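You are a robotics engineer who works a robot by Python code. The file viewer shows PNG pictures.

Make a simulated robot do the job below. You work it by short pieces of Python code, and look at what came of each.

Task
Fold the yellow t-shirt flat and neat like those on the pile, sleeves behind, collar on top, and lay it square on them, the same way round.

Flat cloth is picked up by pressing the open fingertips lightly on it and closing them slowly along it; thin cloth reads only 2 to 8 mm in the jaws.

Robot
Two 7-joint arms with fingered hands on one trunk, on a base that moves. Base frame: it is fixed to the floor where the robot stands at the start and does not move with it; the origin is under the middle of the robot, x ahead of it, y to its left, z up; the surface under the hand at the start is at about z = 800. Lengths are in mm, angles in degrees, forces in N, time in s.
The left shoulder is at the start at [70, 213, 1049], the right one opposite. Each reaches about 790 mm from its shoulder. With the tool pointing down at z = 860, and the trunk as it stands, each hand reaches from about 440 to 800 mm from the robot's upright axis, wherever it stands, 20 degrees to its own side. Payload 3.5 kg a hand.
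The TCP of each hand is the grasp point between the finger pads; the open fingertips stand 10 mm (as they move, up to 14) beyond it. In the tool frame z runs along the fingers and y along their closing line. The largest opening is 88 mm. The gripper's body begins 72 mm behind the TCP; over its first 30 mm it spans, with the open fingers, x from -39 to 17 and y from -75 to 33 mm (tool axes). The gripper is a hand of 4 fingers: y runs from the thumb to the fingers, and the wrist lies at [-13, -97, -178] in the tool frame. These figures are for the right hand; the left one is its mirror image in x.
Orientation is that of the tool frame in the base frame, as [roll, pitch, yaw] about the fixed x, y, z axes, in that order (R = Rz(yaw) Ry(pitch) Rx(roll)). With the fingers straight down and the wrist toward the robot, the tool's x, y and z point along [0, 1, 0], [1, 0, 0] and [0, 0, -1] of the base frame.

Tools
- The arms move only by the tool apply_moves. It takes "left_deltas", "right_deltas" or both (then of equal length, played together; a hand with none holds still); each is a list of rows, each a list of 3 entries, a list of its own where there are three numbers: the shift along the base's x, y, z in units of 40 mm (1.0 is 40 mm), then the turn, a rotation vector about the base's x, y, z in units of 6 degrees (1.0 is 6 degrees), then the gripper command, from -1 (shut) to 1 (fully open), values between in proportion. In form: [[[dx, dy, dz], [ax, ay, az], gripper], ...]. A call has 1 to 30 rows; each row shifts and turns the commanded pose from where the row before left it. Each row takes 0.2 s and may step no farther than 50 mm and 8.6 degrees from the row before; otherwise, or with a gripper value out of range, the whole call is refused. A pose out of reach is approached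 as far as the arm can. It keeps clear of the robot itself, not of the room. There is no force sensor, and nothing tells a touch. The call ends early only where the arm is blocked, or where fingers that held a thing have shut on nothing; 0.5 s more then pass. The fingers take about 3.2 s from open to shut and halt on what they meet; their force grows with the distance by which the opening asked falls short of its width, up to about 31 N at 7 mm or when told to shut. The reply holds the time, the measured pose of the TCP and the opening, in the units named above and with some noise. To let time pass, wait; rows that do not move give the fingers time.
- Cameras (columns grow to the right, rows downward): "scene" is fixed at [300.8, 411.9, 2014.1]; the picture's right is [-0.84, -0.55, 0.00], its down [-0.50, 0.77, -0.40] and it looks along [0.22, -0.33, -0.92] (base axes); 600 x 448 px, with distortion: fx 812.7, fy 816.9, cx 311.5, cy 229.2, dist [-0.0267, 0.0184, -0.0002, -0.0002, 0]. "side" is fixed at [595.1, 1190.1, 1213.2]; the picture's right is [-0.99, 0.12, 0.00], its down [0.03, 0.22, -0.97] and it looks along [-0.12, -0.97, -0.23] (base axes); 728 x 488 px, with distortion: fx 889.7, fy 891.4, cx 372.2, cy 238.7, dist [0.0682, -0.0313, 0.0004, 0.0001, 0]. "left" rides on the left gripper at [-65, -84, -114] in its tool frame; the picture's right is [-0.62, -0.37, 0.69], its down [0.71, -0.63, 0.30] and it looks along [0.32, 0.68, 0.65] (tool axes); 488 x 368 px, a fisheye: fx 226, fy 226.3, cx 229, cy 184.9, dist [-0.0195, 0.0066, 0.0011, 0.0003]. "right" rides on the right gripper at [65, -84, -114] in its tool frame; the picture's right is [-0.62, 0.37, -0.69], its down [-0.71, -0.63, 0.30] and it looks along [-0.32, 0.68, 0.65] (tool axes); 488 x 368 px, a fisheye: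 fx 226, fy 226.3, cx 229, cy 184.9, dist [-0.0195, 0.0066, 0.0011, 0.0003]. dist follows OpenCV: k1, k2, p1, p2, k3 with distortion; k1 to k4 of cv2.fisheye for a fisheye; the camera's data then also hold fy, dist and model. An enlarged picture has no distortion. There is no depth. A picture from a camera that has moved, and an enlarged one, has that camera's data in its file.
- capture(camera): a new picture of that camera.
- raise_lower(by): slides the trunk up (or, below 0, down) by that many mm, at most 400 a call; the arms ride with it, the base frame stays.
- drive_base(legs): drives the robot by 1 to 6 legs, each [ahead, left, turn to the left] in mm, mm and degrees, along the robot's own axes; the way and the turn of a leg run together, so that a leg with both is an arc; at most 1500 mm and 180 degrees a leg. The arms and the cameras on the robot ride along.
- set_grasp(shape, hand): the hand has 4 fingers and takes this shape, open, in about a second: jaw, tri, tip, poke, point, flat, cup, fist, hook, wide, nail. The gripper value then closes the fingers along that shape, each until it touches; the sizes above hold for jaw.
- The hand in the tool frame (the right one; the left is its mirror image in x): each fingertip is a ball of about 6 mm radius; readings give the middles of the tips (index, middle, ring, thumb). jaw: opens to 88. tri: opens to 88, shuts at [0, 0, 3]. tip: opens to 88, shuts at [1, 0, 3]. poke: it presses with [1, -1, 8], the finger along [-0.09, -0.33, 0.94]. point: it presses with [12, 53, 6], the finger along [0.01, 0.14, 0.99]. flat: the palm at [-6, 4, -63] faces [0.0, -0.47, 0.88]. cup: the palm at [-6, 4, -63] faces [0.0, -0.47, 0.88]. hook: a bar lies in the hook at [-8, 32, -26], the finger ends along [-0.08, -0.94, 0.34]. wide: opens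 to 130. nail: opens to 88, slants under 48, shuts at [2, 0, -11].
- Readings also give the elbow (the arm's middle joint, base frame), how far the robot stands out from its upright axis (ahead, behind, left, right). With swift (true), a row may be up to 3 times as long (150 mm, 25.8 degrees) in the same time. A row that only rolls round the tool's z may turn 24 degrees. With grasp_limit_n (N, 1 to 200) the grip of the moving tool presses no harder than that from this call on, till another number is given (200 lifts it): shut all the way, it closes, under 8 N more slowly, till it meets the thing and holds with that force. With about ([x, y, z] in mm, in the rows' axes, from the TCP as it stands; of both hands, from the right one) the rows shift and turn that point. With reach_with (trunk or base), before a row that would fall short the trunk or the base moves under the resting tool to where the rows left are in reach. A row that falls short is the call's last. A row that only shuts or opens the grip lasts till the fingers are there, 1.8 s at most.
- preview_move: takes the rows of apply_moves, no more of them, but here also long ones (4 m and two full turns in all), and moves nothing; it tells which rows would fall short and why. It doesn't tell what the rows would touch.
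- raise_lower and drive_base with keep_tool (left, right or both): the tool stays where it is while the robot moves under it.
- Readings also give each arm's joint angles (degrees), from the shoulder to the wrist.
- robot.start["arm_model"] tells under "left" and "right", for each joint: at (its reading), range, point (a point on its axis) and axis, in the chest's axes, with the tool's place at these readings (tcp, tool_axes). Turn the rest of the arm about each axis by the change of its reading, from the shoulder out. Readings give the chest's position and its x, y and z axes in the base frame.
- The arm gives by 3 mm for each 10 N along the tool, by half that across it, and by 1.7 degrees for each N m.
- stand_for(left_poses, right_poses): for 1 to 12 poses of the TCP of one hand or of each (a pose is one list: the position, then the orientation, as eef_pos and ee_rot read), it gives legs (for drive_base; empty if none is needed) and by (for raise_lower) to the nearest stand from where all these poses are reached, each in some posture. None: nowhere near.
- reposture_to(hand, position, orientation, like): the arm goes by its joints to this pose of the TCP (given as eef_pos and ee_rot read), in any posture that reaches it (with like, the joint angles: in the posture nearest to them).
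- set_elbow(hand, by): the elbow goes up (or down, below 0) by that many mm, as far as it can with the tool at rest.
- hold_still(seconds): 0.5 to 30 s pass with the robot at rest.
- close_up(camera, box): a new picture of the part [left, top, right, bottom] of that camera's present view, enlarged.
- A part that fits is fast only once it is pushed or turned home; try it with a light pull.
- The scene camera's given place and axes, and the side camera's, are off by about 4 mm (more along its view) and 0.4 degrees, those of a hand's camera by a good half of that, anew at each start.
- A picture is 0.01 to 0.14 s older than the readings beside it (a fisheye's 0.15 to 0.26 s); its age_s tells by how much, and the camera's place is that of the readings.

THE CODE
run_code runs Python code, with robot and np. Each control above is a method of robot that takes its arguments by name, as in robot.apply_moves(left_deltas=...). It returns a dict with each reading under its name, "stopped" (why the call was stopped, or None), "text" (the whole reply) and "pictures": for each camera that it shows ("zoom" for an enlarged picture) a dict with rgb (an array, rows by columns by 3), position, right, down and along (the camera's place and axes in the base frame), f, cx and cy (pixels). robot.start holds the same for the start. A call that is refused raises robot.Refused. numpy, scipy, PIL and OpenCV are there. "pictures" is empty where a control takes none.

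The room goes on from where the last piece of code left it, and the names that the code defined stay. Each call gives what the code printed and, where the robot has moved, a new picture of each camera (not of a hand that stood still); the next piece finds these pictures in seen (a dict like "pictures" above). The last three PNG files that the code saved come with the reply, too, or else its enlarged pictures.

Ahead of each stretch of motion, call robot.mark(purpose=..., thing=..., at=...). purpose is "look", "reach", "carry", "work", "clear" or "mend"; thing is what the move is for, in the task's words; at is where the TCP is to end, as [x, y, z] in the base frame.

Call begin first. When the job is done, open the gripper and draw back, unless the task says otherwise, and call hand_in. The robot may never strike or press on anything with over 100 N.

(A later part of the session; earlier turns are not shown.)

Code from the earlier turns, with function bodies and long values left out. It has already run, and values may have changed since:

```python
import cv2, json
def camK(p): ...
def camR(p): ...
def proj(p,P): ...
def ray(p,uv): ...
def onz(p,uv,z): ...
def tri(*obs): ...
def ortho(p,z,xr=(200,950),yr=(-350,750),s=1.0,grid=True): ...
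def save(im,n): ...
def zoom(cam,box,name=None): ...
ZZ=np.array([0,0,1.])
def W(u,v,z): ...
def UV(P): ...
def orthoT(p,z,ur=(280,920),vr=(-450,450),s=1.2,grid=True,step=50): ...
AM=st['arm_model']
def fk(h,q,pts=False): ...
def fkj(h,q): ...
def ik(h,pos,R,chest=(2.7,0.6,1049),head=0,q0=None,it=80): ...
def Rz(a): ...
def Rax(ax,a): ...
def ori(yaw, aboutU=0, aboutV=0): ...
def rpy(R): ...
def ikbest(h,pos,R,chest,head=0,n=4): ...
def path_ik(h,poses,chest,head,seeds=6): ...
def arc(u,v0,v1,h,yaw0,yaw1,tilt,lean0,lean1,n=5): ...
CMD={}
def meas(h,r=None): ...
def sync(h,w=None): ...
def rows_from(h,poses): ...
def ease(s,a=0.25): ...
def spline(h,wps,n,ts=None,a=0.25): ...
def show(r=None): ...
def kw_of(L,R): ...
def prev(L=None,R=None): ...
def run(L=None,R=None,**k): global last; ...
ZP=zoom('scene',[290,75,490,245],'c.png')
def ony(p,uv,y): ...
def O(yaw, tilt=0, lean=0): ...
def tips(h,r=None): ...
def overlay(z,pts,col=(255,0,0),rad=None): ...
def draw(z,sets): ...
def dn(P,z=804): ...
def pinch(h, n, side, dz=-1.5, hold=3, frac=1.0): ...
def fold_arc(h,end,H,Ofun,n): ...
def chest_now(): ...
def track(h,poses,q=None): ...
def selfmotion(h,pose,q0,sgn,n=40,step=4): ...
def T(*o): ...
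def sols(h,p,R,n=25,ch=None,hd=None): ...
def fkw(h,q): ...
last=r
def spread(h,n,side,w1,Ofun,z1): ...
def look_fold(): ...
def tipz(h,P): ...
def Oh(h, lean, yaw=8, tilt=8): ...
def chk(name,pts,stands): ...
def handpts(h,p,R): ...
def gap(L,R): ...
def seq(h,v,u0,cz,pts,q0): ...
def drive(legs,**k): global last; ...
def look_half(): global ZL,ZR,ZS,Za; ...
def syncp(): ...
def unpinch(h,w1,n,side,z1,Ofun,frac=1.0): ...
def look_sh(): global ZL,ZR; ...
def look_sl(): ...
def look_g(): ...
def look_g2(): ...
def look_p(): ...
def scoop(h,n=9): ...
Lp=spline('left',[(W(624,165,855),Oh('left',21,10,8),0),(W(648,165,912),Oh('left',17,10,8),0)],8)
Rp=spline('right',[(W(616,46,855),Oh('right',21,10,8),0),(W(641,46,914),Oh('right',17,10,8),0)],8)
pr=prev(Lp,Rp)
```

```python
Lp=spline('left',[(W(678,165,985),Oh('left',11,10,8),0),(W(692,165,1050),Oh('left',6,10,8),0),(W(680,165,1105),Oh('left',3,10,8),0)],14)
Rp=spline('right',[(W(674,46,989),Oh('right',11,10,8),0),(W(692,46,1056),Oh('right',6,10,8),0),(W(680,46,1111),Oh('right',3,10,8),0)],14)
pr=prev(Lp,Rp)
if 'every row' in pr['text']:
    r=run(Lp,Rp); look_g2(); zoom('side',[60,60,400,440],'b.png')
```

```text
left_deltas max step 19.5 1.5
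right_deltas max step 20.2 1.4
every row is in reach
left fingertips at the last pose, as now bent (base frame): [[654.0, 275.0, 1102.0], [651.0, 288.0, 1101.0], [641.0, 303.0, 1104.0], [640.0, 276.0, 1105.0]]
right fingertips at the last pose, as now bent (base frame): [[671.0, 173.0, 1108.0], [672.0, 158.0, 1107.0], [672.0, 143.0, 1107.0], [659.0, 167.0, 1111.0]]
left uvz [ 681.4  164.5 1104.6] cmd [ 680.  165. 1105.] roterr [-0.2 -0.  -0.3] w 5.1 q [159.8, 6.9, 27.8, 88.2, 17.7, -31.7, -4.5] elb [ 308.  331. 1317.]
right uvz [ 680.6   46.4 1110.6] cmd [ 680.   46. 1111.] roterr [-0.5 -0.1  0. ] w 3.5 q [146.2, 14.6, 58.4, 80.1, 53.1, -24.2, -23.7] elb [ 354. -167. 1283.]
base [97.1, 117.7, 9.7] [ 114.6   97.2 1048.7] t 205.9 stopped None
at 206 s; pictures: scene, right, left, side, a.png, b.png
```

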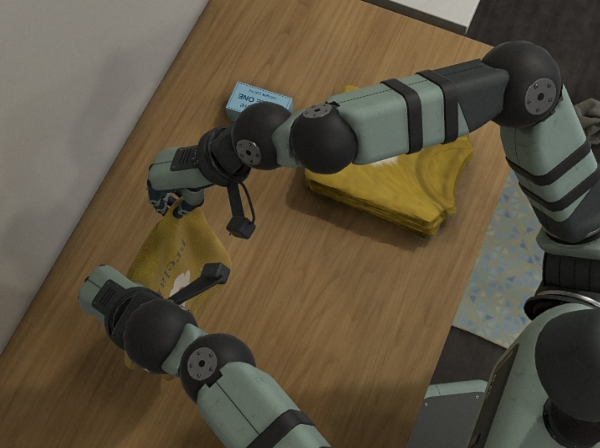

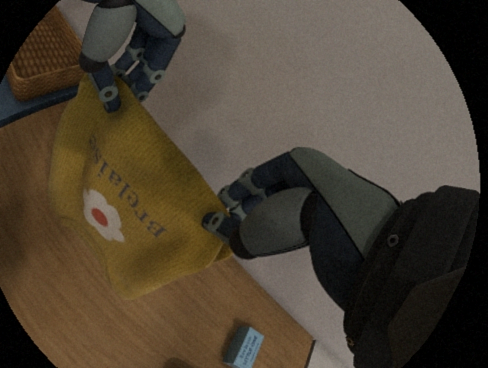

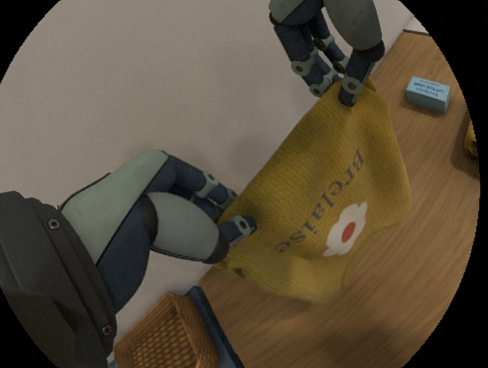

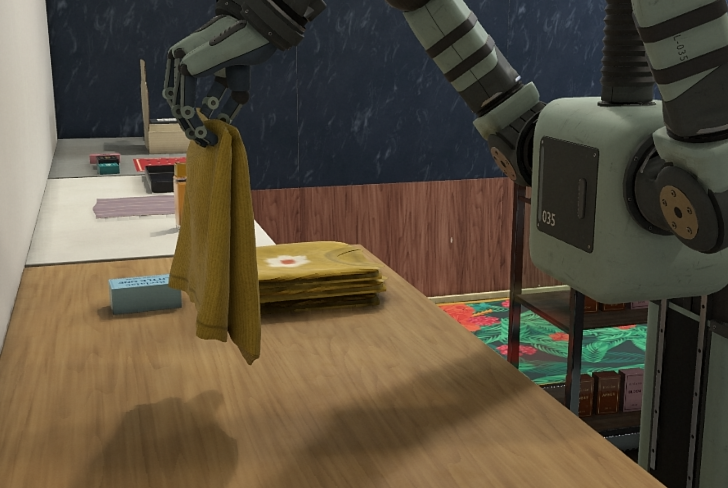

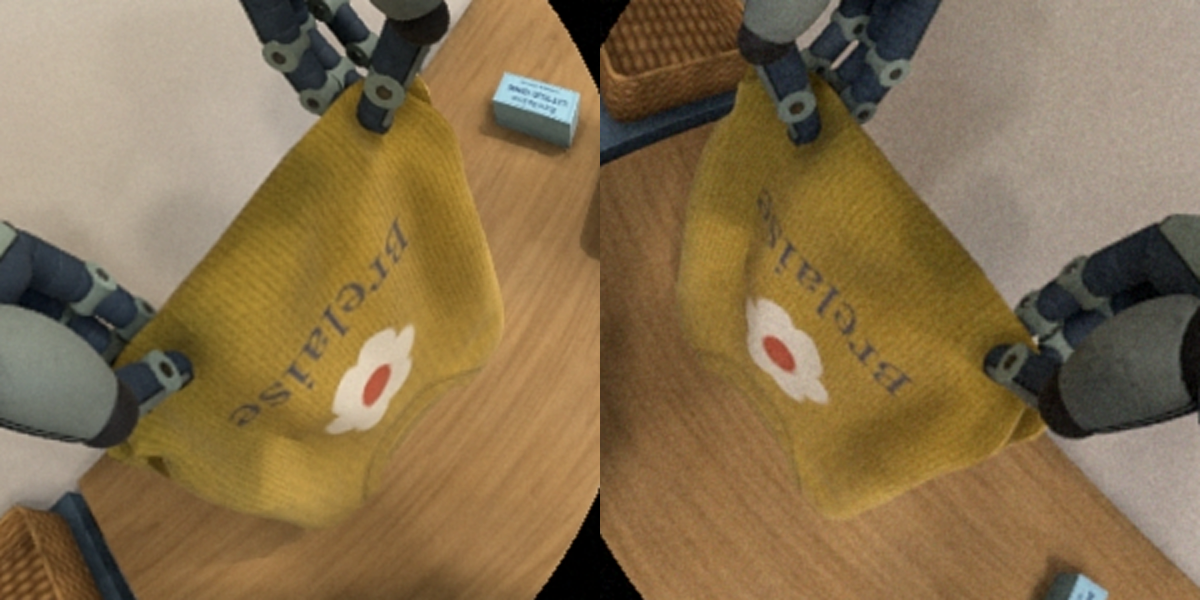

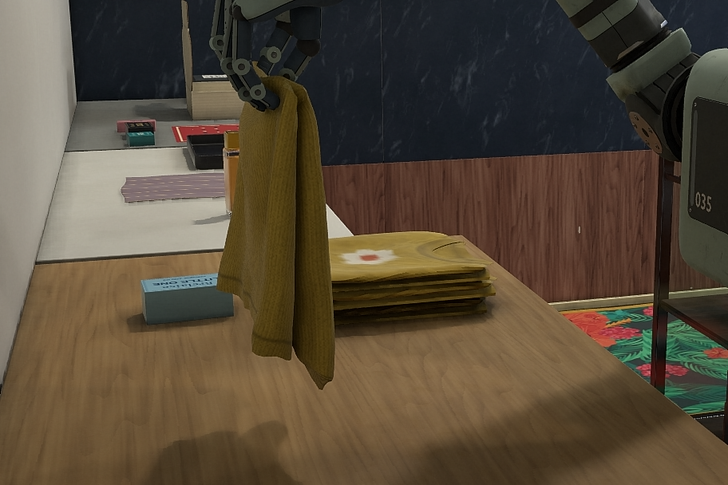

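```python
show()
p1=robot.capture(camera='scene')['pictures']['scene']
p2=robot.capture(camera='side')['pictures']['side']
from PIL import Image
Image.fromarray(p1['rgb']).resize((1200,896)).save('a.png')
Image.fromarray(p2['rgb']).resize((1456,976)).save('b.png')
```

```text
left uvz [ 681.4  164.5 1104.6] cmd [ 680.  165. 1105.] roterr [-0.2 -0.  -0.3] w 5.1 q [159.8, 6.9, 27.8, 88.2, 17.7, -31.7, -4.5] elb [ 308.  331. 1317.]
right uvz [ 680.6   46.4 1110.6] cmd [ 680.   46. 1111.] roterr [-0.5 -0.1  0. ] w 3.5 q [146.2, 14.6, 58.4, 80.1, 53.1, -24.2, -23.7] elb [ 354. -167. 1283.]
base [97.1, 117.7, 9.7] [ 114.6   97.2 1048.7] t 205.9 stopped None
at 206 s; pictures: a.png, b.png
```

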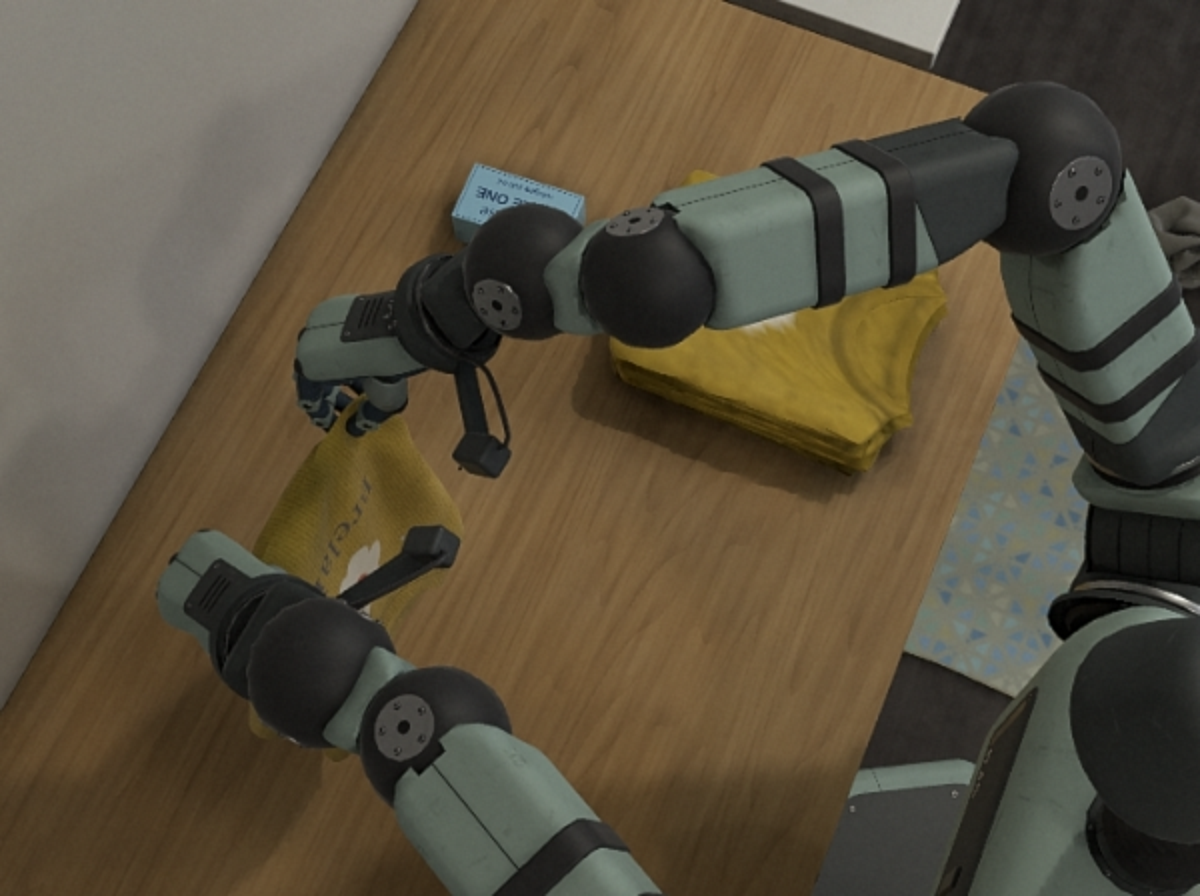

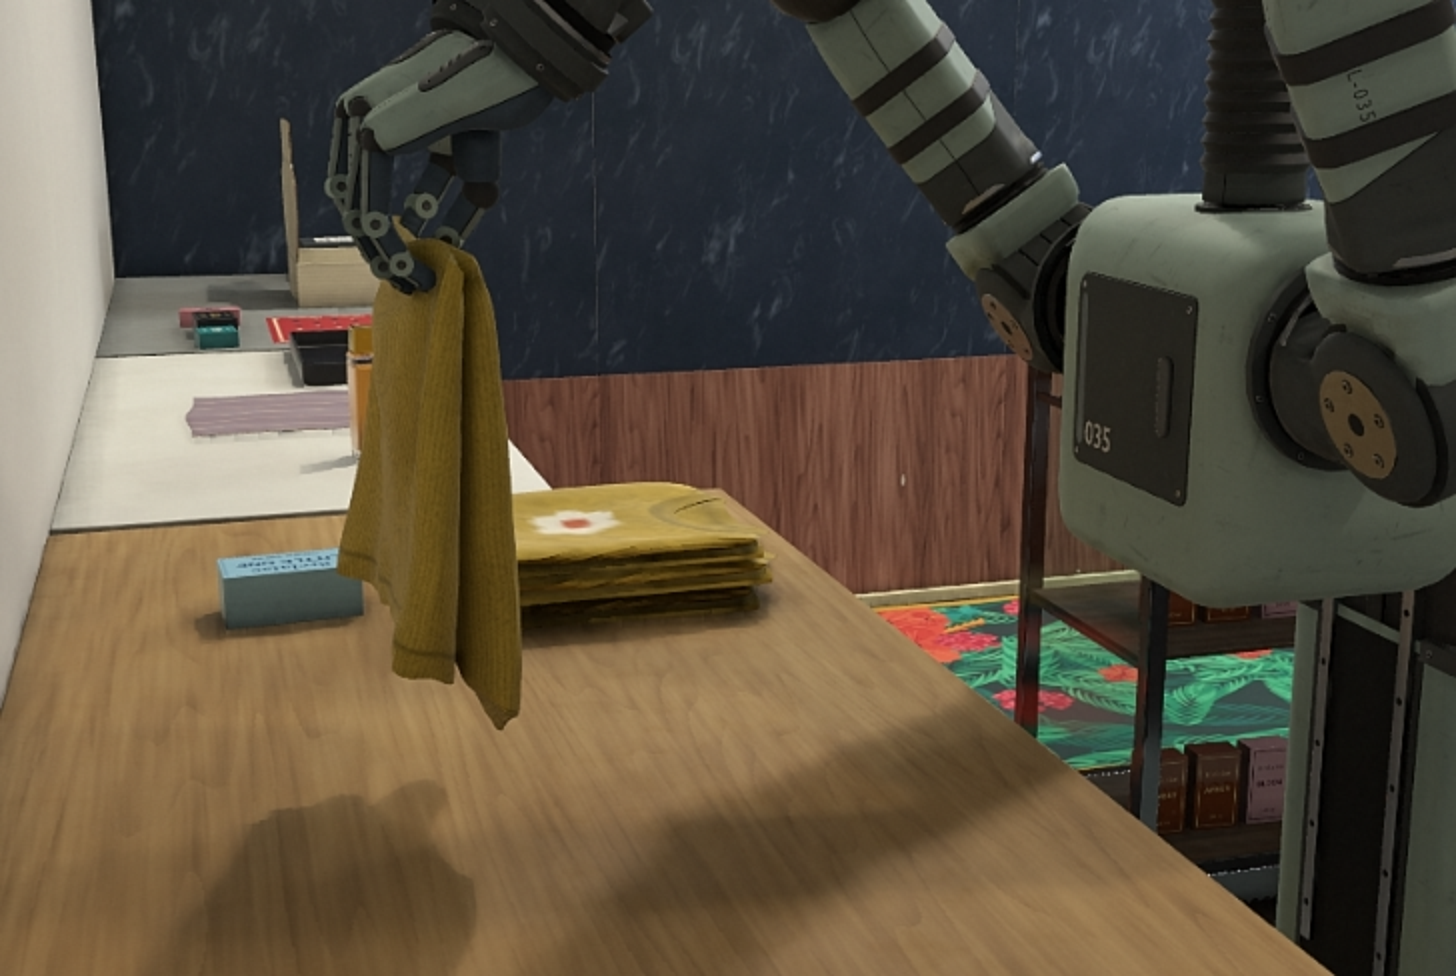

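```python
for h in ('left','right'):
    print([ (j['range']) for j in robot.start['arm_model'][h]['joints']] if 'joints' in robot.start['arm_model'][h] else robot.start['arm_model'][h].keys())
zs=zoom('side',[140,90,300,380],'a.png')
zl=robot.capture(camera='left')['pictures']['left']; zr=robot.capture(camera='right')['pictures']['right']
save(np.clip(np.hstack([cv2.resize(zl['rgb'],None,fx=1.6,fy=1.6),cv2.resize(zr['rgb'],None,fx=1.6,fy=1.6)])*1.4,0,255).astype(np.uint8),'b.png')
save(ZP['rgb'],'c.png')
print(zs['rgb'].shape)
```

```text
dict_keys(['at', 'range', 'point', 'axis', 'slides', 'tcp', 'tool_axes'])
dict_keys(['at', 'range', 'point', 'axis', 'slides', 'tcp', 'tool_axes'])
(485, 728, 3)
at 206 s; pictures: a.png, b.png, c.png
```

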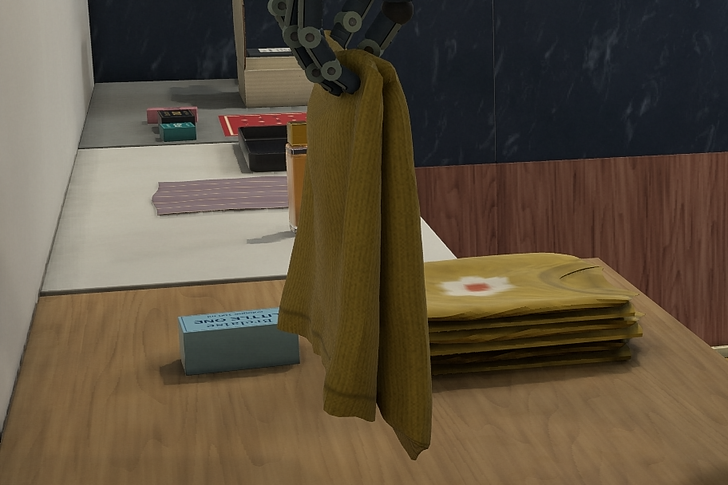

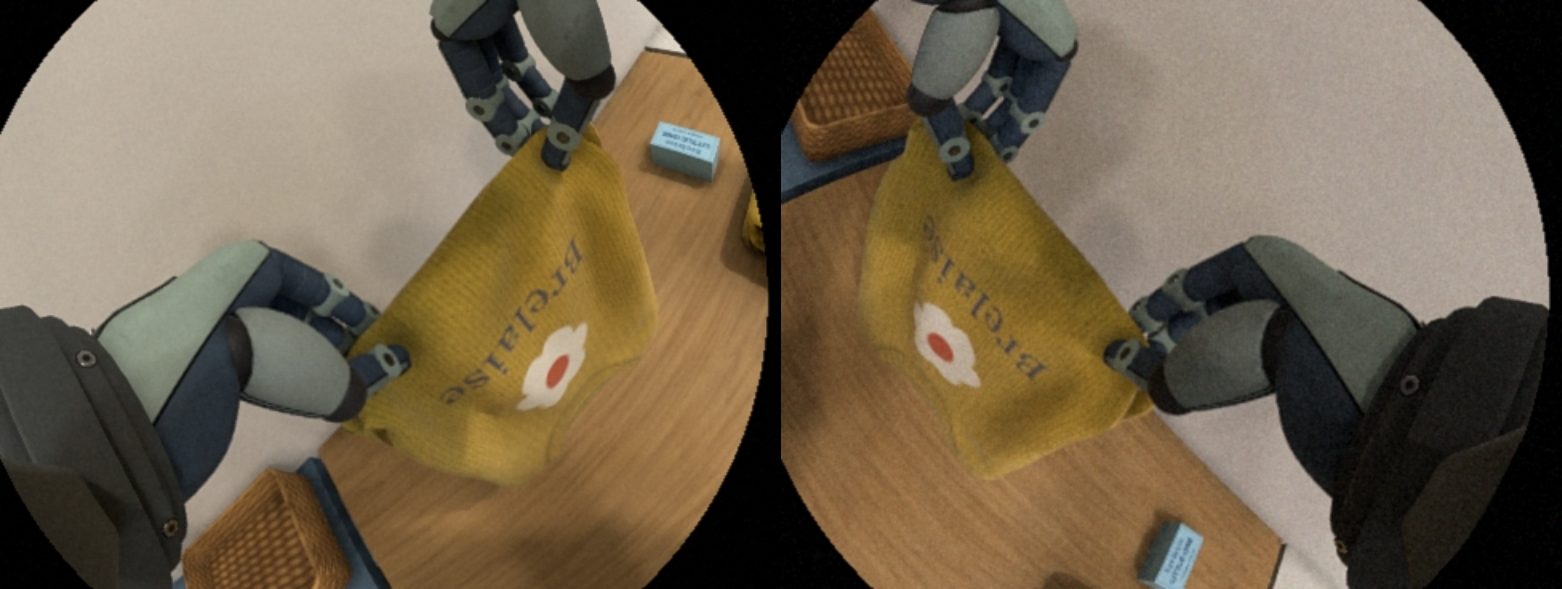

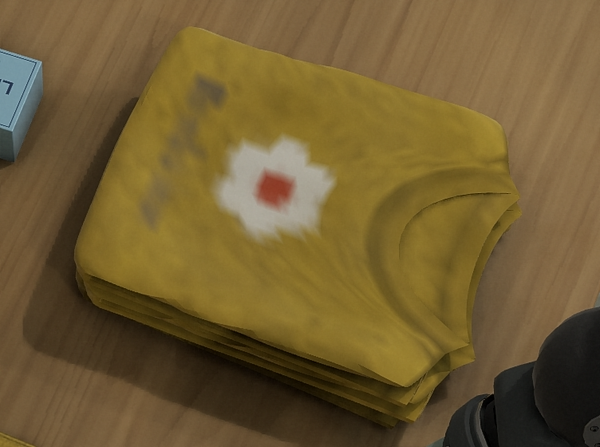

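```python
def onv(p,uv,v):
    d=UV(ray(p,uv)); o=UV(p['position']); t=(v-o[1])/d[:,1]; return o+d*t[:,None]
print(onv(zs,[[279,328]],15).round(), onv(zs,[[325,412],[376,421],[415,459],[430,447]],200).round(), onv(zs,[[415,459]],160).round())
print(AM['left']['range'],AM['right']['range'])
def trk(u0,v0,cz,path,vc=-277):
    ch=W(u0,v0,cz)
    for h in ('left','right'):
        q=np.array(last[h+'_joint angles']); s=1 if h=='left' else -1
        print(h)
        for (u,z,lean) in path:
            p=W(u,vc+s*59.5,z); R=Oh(h,lean,10,8)
            q,e,P=ik(h,p,R,ch,9.7,q); print('  ',(u,z,lean),q.round(),round(e,1),'wd',round(np.linalg.norm(P[5]-P[1])),'elb',UV(P[3]).round())
path=[(586,1105,3),(480,1105,-4),(400,1105,-10),(335,1100,-15),(330,1050,-15),(380,1030,-20),(450,985,-28),(530,925,-35),(600,875,-35)]
trk(20,-280,1049,path)
```

```text
[[723.  15. 916.]] [[711. 200. 914.]
 [680. 200. 905.]
 [657. 200. 877.]
 [648. 200. 884.]] [[651. 160. 862.]]
[[-66.0, 170.0], [-23.0, 147.0], [-147.0, 147.0], [2.0, 144.0], [-84.0, 84.0], [-115.0, 115.0], [-172.0, 172.0]] [[-66.0, 170.0], [-23.0, 147.0], [-147.0, 147.0], [2.0, 144.0], [-84.0, 84.0], [-115.0, 115.0], [-172.0, 172.0]]
left
   (586, 1105, 3) [159.   6.  28.  87.  18. -32.  -4.] 0.1 wd 464 elb [ 217.  -51. 1316.]
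   (480, 1105, -4) [167.  18.  44. 104.  36. -34.  -4.] 0.1 wd 400 elb [ 172.    3. 1325.]
   (400, 1105, -10) [167.  27.  60. 114.  53. -39.  -1.] 0.1 wd 360 elb [ 163.   45. 1313.]
   (335, 1100, -15) [168.  32.  70. 122.  58. -45.   6.] 0.0 wd 328 elb [ 153.   67. 1305.]
   (330, 1050, -15) [164.  34.  71. 131.  55. -36.  13.] 0.1 wd 290 elb [ 170.   76. 1295.]
   (380, 1030, -20) [156.  31.  65. 122.  54. -35.   4.] 0.2 wd 329 elb [ 210.   59. 1288.]
   (450, 985, -28) [143.  23.  56. 104.  52. -37.  -8.] 0.0 wd 395 elb [ 270.   26. 1265.]
   (530, 925, -35) [128.  12.  47.  78.  48. -46. -20.] 0.1 wd 479 elb [ 331.  -30. 1216.]
   (600, 875, -35) [115.   0.  38.  50.  43. -56. -26.] 0.2 wd 543 elb [ 366.  -85. 1152.]
right
   (586, 1105, 3) [145.  16.  58.  81.  52. -23. -24.] 0.2 wd 467 elb [ 264. -552. 1279.]
   (480, 1105, -4) [154.  24.  65. 100.  60. -28. -13.] 0.0 wd 404 elb [ 221. -588. 1296.]
   (400, 1105, -10) [159.  28.  72. 112.  64. -36.  -4.] 0.0 wd 364 elb [ 192. -609. 1301.]
   (335, 1100, -15) [162.  32.  78. 120.  65. -43.   5.] 0.3 wd 332 elb [ 173. -625. 1300.]
   (330, 1050, -15) [157.  34.  79. 130.  61. -35.  13.] 0.1 wd 294 elb [ 191. -634. 1288.]
   (380, 1030, -20) [150.  30.  72. 120.  60. -33.   3.] 0.2 wd 334 elb [ 227. -620. 1278.]
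   (450, 985, -28) [139.  23.  63. 102.  58. -35. -10.] 0.0 wd 399 elb [ 281. -587. 1252.]
   (530, 925, -35) [125.  11.  53.  75.  55. -44. -23.] 0.2 wd 482 elb [ 335. -529. 1206.]
   (600, 875, -35) [112.  -2.  40.  45.  49. -56. -31.] 0.0 wd 546 elb [ 366. -465. 1142.]
at 206 s; pictures: none, as the robot has not moved
```

```python
robot.mark(purpose='carry',thing='yellow t-shirt',at=[float(x) for x in W(335,-277,1115)])
L=spline('left',[(W(430,165,1113),Oh('left',-14,10,8),0)],13,a=0.35)
R=spline('right',[(W(430,46,1119),Oh('right',-14,10,8),0)],13,a=0.35)
print(gap(L,R))
pr=prev(L,R)
if 'every row' in pr['text']:
    r=run(L,R)
    print(r['text'][:1500])
```

```text
[9. 9. 9. 9. 9. 9. 9. 9. 9. 9. 9. 9. 9.]
left_deltas max step 29.6 2.0
right_deltas max step 29.6 2.0
every row is in reach
left fingertips at the last pose, as now bent (base frame): [[407.0, 232.0, 1107.0], [402.0, 246.0, 1107.0], [395.0, 259.0, 1110.0], [394.0, 233.0, 1113.0]]
right fingertips at the last pose, as now bent (base frame): [[424.0, 130.0, 1113.0], [425.0, 114.0, 1112.0], [424.0, 99.0, 1113.0], [413.0, 124.0, 1119.0]]
left uvz [ 430.9  165.1 1112.4] cmd [ 430.  165. 1113.] roterr [-0.3 -0.1  0. ] w 4.6 q [166.4, 33.7, 74.4, 119.9, 63.9, -45.0, 3.5] elb [ 252.  450. 1301.]
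right uvz [ 430.5   46.4 1118.3] cmd [ 430.   46. 1119.] roterr [-0.3 -0.4  0. ] w 3.5 q [161.3, 30.1, 82.0, 116.4, 69.9, -43.8, 2.7] elb [ 269. -240. 1303.]
base [97.1, 117.7, 9.7] [ 113.2   97.3 1049.2] t 209.4 stopped None
clock: 209.4
left_eef_pos: [395.7, 237.4, 1112.4]
left_ee_rot: [-167.5, 10.4, 92.1]
left_gripper_width: 4.6
left_shape: jaw
left_fingertips: [[-5.4, 12.5, 4.2], [9.9, 6.8, 2.1], [22.6, -1.6, -2.2], [-4.3, -1.6, 0.2]]
left_joint angles: [166.4, 33.7, 74.4, 119.9, 63.9, -45.0, 3.5]
left_elbow: [169.8, 487.0, 1301.0]
right_eef_pos: [415.9, 120.4, 1118.3]
right_ee_rot: [-167.7, -9.7, 108.0]
right_gripper_width: 3.5
right_shape: jaw
right_fingertips: [[4.9, 11.9, 4.0], [-9.9, 7.7, 4.0], [-23.6, 1.9, 0.6], [3.8, -0.5, -1.1]]
right_joint angles: [161.3, 30.1, 82.0, 116.4, 69.9, -43.8, 2.7]
right_elbow: [307.0, -189.1, 1302.9]
left joints allow a turn about the tool's z of: [180.0, -40.0]
right joints allow a turn about the tool's z of: [30.0, -180.0]
trunk travel left (down, up): [-612.0, 228.0]
robot x, y, heading: [97.1, 117.7, 9.7]
stands out: [370.0, 260.0, 420.0, 400.0]
chest position: [94.6, 115.5, 1049.2]
chest axes: [[0.9858, 0.1679, -0.0018], [-0.1679, 0.9858, 0.0], [0.0017, 0.0003, 1.0]]
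at 210 s; pictures: scene, right, left, side
```

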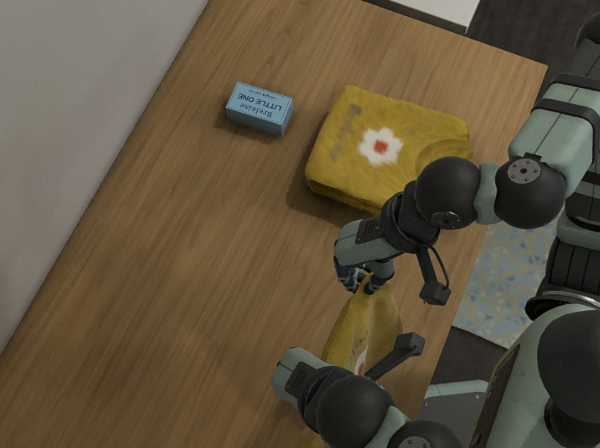

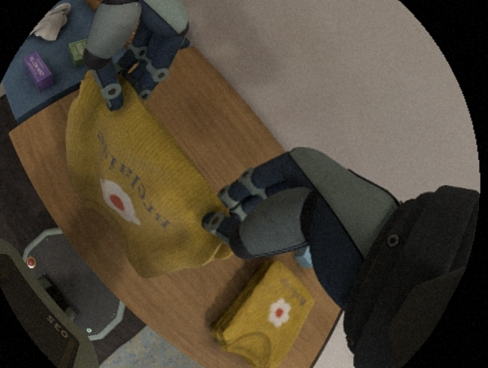

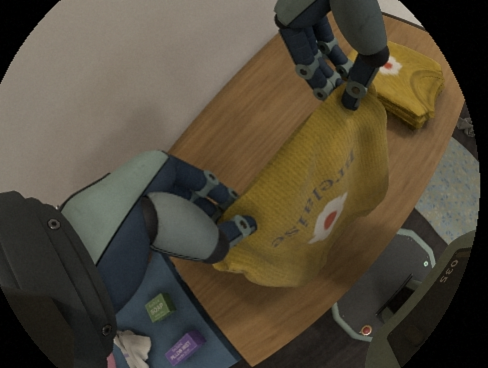

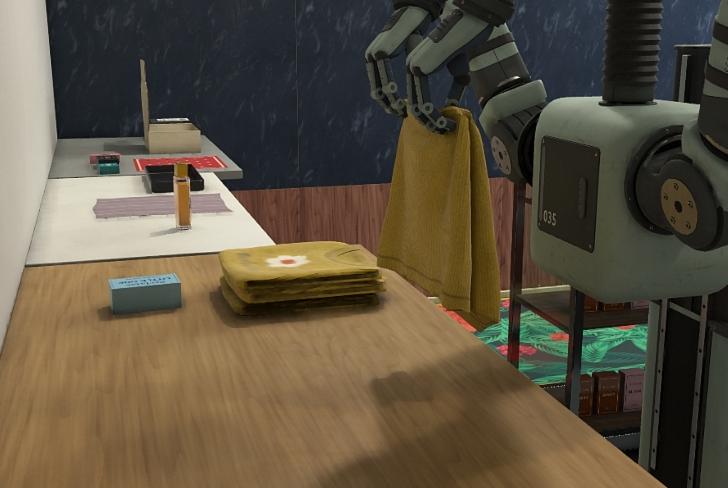

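```python
r=drive([[-93,-383,0]])
syncp()
zs=zoom('side',[260,60,560,340],'a.png')
```

```text
left uvz [ 336.3 -216.9 1112.7] cmd [ 329.3 -221.8 1113. ] roterr [-0.3 -0.1  0. ] w 4.6 q [166.5, 33.7, 74.4, 119.9, 63.8, -45.0, 3.5] elb [ 157.   69. 1301.]
right uvz [ 335.8 -335.2 1118.4] cmd [ 329.5 -340.8 1119. ] roterr [-0.2 -0.4  0. ] w 3.5 q [161.3, 30.1, 82.0, 116.3, 69.9, -43.8, 2.7] elb [ 176. -621. 1303.]
base [65.3, -281.2, 9.8] [  18.3 -284.6 1049.1] t 213.4 stopped None
at 214 s; pictures: scene, right, left, side, a.png
```

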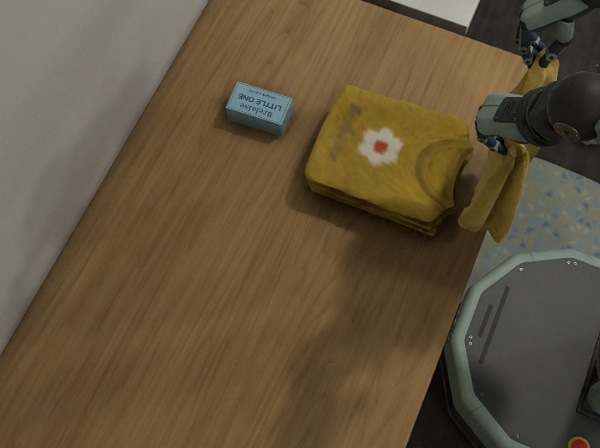

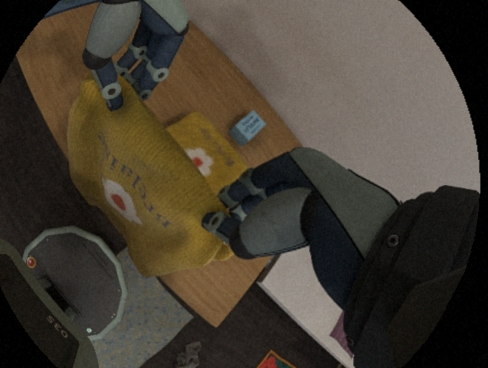

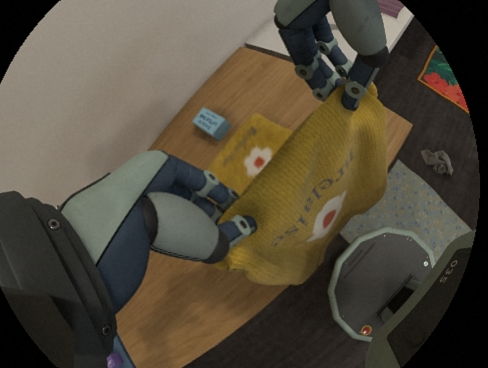

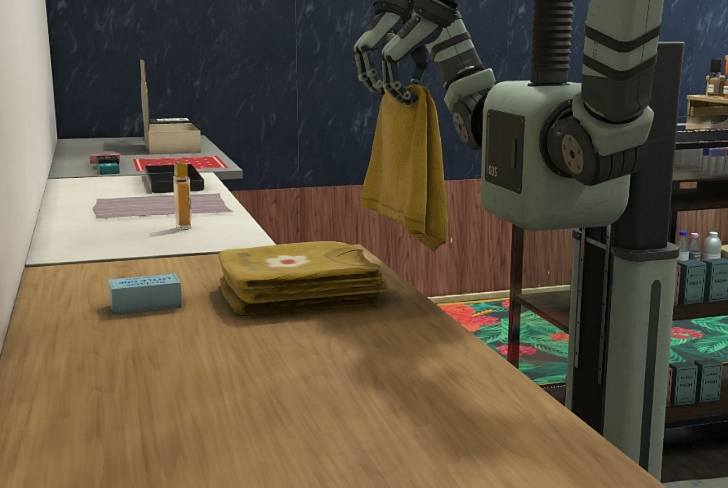

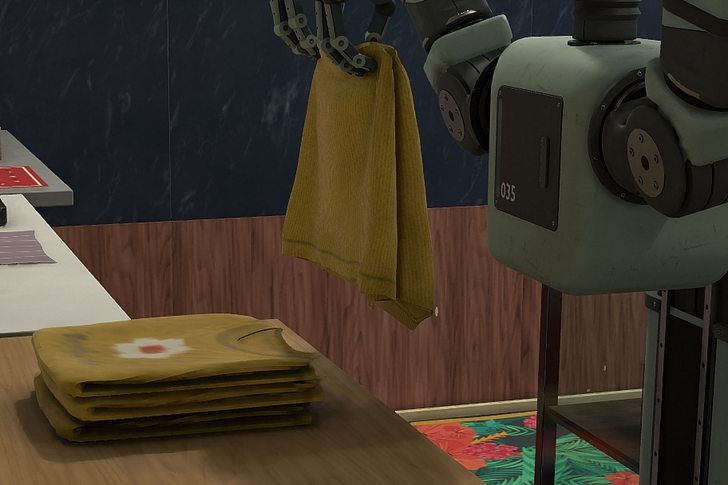

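```python
zl=zoom('left',[190,70,410,300]); zr=zoom('right',[50,50,290,290])
save(np.clip(zl['rgb']*1.5,0,255).astype(np.uint8),'a.png'); save(np.clip(zr['rgb']*1.5,0,255).astype(np.uint8),'b.png')
def reds(p):
    im=p['rgb'].astype(float); m=((im[...,0]>1.9*im[...,1])&(im[...,0]>70)&(im[...,2]>0.45*im[...,1])).astype(np.uint8)
    n,lab,st,cen=cv2.connectedComponentsWithStats(m)
    return [(cen[i].round(1),int(st[i,4])) for i in range(1,n) if st[i,4]>8]
print(reds(zl)); print(reds(zr)); print(reds(ZP))
save(orthoT(ZP,856,(340,680),(-430,-140),2.6,step=20),'c.png')
```

```text
[(array([125.2, 211.2]), 87), (array([234.7, 291.9]), 95)]
[(array([342. , 252.9]), 69), (array([222.8, 307.1]), 217)]
[(array([273.5, 188.5]), 496)]
at 215 s; pictures: a.png, b.png, c.png
```

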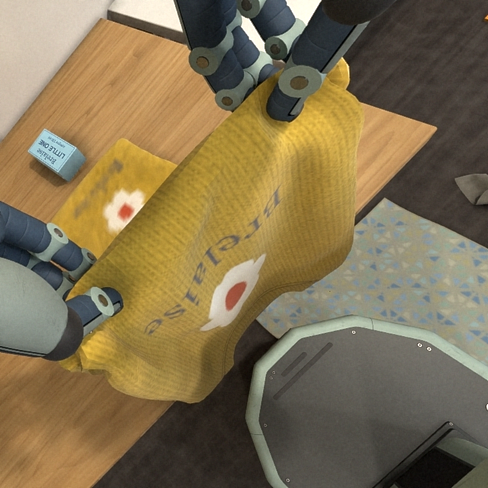

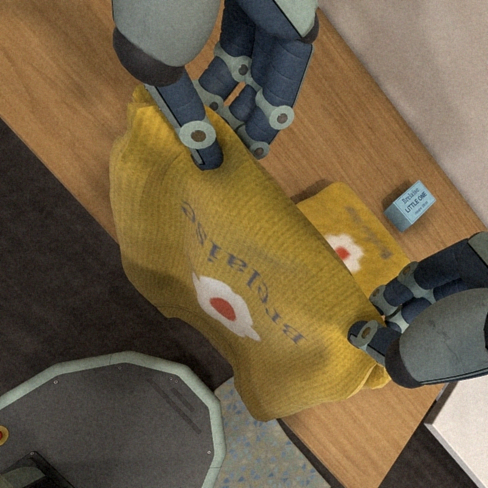

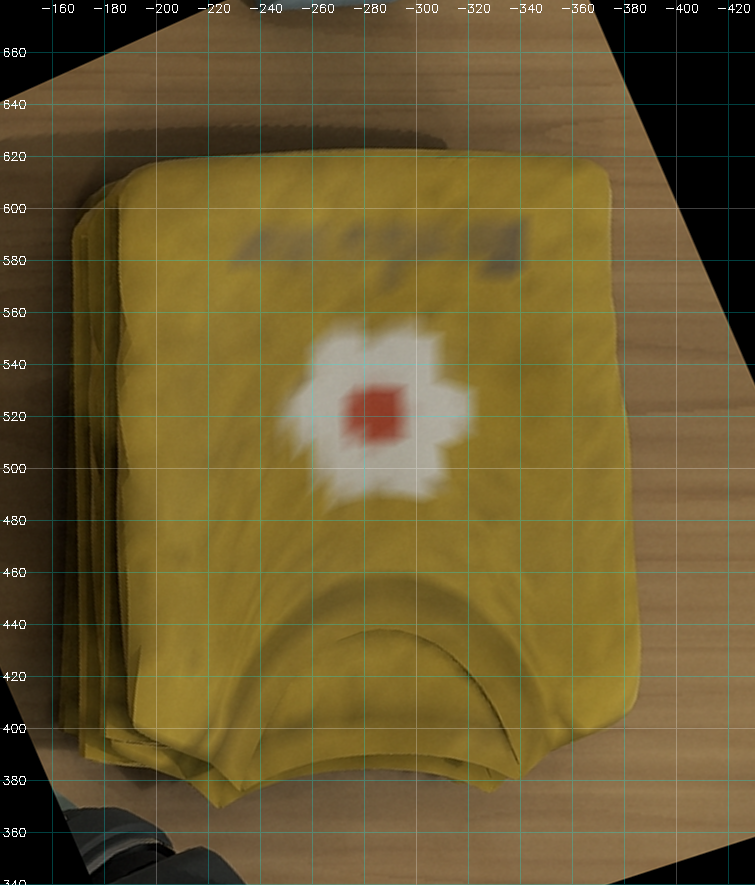

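```python
print('pile dot hands',T((zl,(125.2,211.2)),(zr,(342,252.9))))
print('pile dot left+scene',T((zl,(125.2,211.2)),(ZP,(273.5,188.5))))
for z in (850,854,858):
    print(z,UV(onz(zl,[[125.2,211.2]],z)).round(1),UV(onz(zr,[[342,252.9]],z)).round(1),UV(onz(ZP,[[273.5,188.5]],z)).round(1))
print('packet dot',T((zl,(234.7,291.9)),(zr,(222.8,307.1))))
print('pile far right corner',UV(onz(zl,[[123,139]],850)).round(1),'far left',UV(onz(zr,[[340,182]],850)).round(1))
print(onv(zs,[[283,252]],-370).round(), onv(zs,[[362,290],[398,302],[433,315]],-180).round(), onv(zs,[[411,329]],-220).round())
```

```text
pile dot hands (array([ 512.9, -275.8,  859.6]), [0.5, 0.5])
pile dot left+scene (array([ 517.4, -279.1,  858.5]), [4.9, 4.9])
850 [[ 518.1 -276.4  850. ]] [[ 519.3 -275.1  850. ]] [[ 522. -288.  850.]]
854 [[ 515.7 -276.1  854. ]] [[ 516.9 -275.4  854. ]] [[ 521.5 -285.8  854. ]]
858 [[ 513.3 -275.8  858. ]] [[ 514.4 -275.6  858. ]] [[ 520.9 -283.6  858. ]]
packet dot (array([ 310.2, -266.4, 1026.4]), [0.4, 0.4])
pile far right corner [[ 607.6 -363.1  850. ]] far left [[ 605.5 -179.8  850. ]]
[[ 366. -370.  922.]] [[ 351. -180.  923.]
 [ 317. -180.  910.]
 [ 283. -180.  896.]] [[ 289. -220.  874.]]
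at 215 s; pictures: none, as the robot has not moved
```

```python
robot.mark(purpose='carry',thing='yellow t-shirt',at=[float(x) for x in W(595,-276,876)])
def wp(u,z,lean,du,dz,vc=-277):
    return (W(u-du/2,vc+59.3,z-dz/2),Oh('left',lean,10,8),0),(W(u+du/2,vc-59.3,z+dz/2),Oh('right',lean,10,8),0)
P_=[wp(338,1068,-15,0,6),wp(362,1042,-17,1,6),wp(410,1024,-21,2,6),wp(462,990,-26,4,5),wp(515,942,-31,7,4)]
L=spline('left',[p[0] for p in P_],22,a=0.2); R=spline('right',[p[1] for p in P_],22,ts=None,a=0.2)
print(gap(L,R)); print(np.round([UV(r_[0])-UV(l_[0]) for l_,r_ in zip(L,R)],1)[::3])
pr=prev(L,R)
if 'every row' in pr['text']:
    r=run(L,R)
    zs=zoom('side',[190,110,450,340],'a.png'); zc=zoom('scene',[280,60,520,260],'b.png')
```

```text
[8. 9. 9. 9. 9. 9. 9. 9. 9. 9. 9. 9. 9. 9. 9. 9. 9. 9. 9. 9. 9. 9.]
[[  -0.6 -118.3    5.6]
 [  -0.3 -118.6    5. ]
 [   2.1 -118.6    4.9]
 [   3.5 -118.6    5.5]
 [   4.3 -118.6    4.7]
 [   5.3 -118.6    4.2]
 [   6.5 -118.6    4. ]
 [   7.  -118.6    4. ]]
left_deltas max step 16.4 1.2
right_deltas max step 16.9 1.2
every row is in reach
left fingertips at the last pose, as now bent (base frame): [[551.0, -131.0, 931.0], [546.0, -116.0, 932.0], [540.0, -103.0, 937.0], [540.0, -129.0, 941.0]]
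right fingertips at the last pose, as now bent (base frame): [[575.0, -232.0, 936.0], [576.0, -247.0, 936.0], [576.0, -263.0, 937.0], [567.0, -237.0, 945.0]]
left uvz [ 512.2 -217.2  939.7] cmd [ 511.5 -217.7  940. ] roterr [-0.2 -0.3  0.1] w 3.7 q [129.4, 19.2, 57.9, 87.5, 57.1, -36.0, -20.3] elb [ 319.    2. 1219.]
right uvz [ 518.5 -335.3  943.5] cmd [ 518.5 -336.3  944. ] roterr [-0.3 -0.6  0.1] w 3.5 q [128.8, 14.9, 58.4, 83.1, 57.7, -37.3, -20.7] elb [ 322. -550. 1220.]
base [65.3, -281.3, 9.8] [  20.4 -284.1 1049.3] t 219.5 stopped None
at 220 s; pictures: scene, right, left, side, a.png, b.png
```

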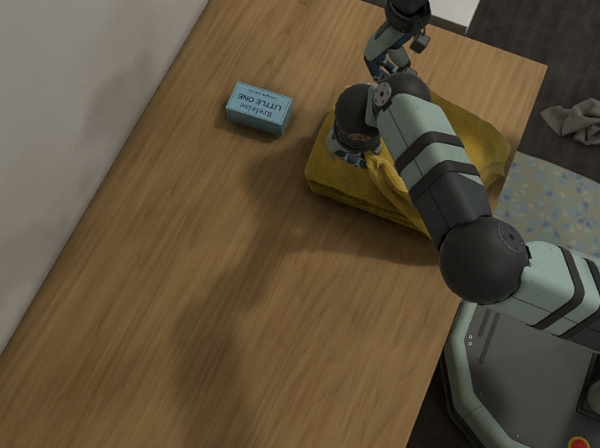

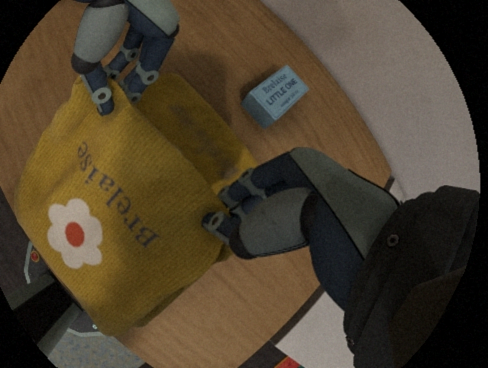

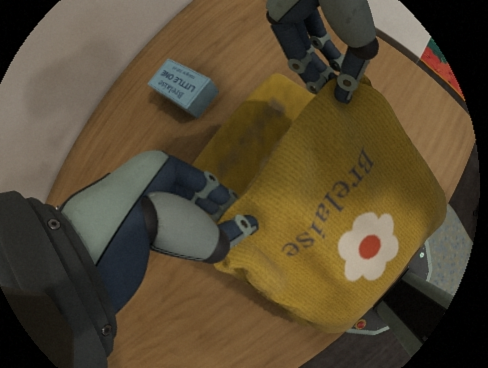

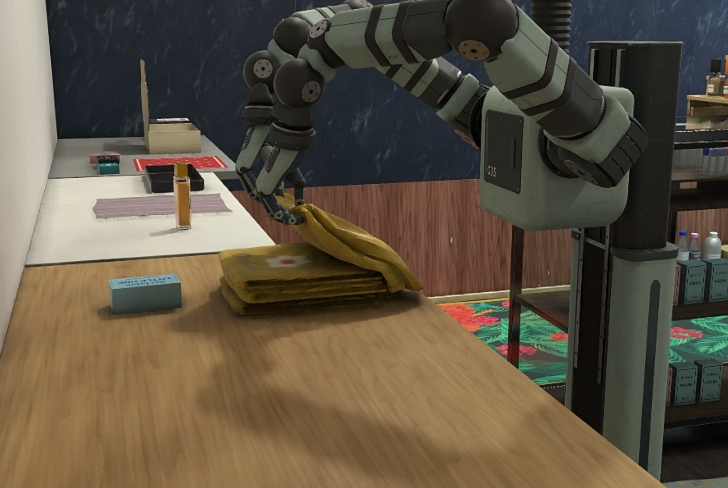

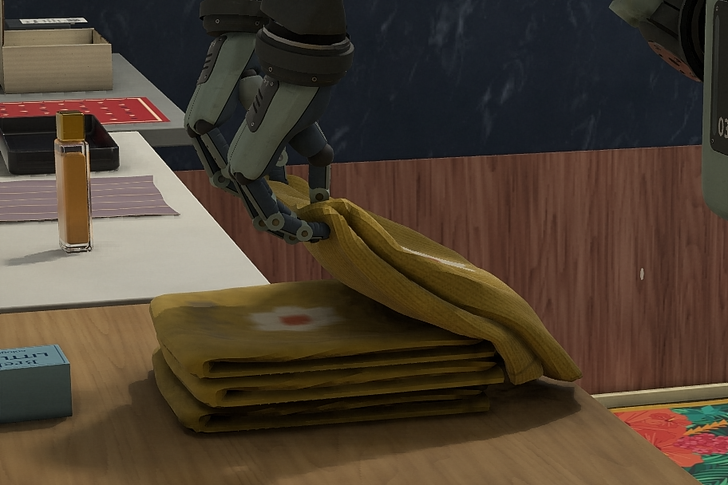

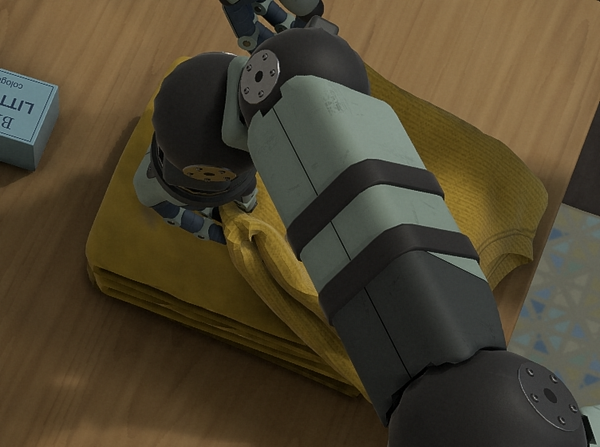

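```python
zl=zoom('left',[180,60,470,350]); zr=zoom('right',[0,60,290,350])
save(np.clip(cv2.resize(zl['rgb'],None,fx=1.8,fy=1.8,interpolation=cv2.INTER_CUBIC)*1.5,0,255).astype(np.uint8),'a.png'); save(np.clip(cv2.resize(zr['rgb'],None,fx=1.8,fy=1.8,interpolation=cv2.INTER_CUBIC)*1.5,0,255).astype(np.uint8),'b.png')
a=reds(zl); b=reds(zr); print(a,b)
a=max(a,key=lambda x:x[1])[0]; b=max(b,key=lambda x:x[1])[0]
print('dot',T((zl,a),(zr,b)))
save(np.hstack([orthoT(zc,840,(280,680),(-440,-120),1.6,step=20),orthoT(ZP,840,(280,680),(-440,-120),1.6,step=20)]),'c.png')
print(onv(zs,[[515,383],[543,375],[582,377]],-180).round(), onv(zs,[[570,381]],-220).round())
```

```text
[(array([481.5, 110.2]), 225), (array([441.4, 142.9]), 1484), (array([486.6, 134. ]), 16), (array([328.9, 281.1]), 163), (array([333.8, 339.4]), 19)] [(array([147.7, 274.3]), 166), (array([100. , 296.5]), 24), (array([273.9, 381.3]), 601), (array([269.2, 442.6]), 1732), (array([302.3, 447.7]), 1296)]
dot (array([ 501.4, -260.3, 1102.3]), [18.4, 18.4])
[[ 378. -180.  824.]
 [ 356. -180.  828.]
 [ 326. -180.  824.]] [[ 321. -220.  809.]]
at 221 s; pictures: a.png, b.png, c.png
```

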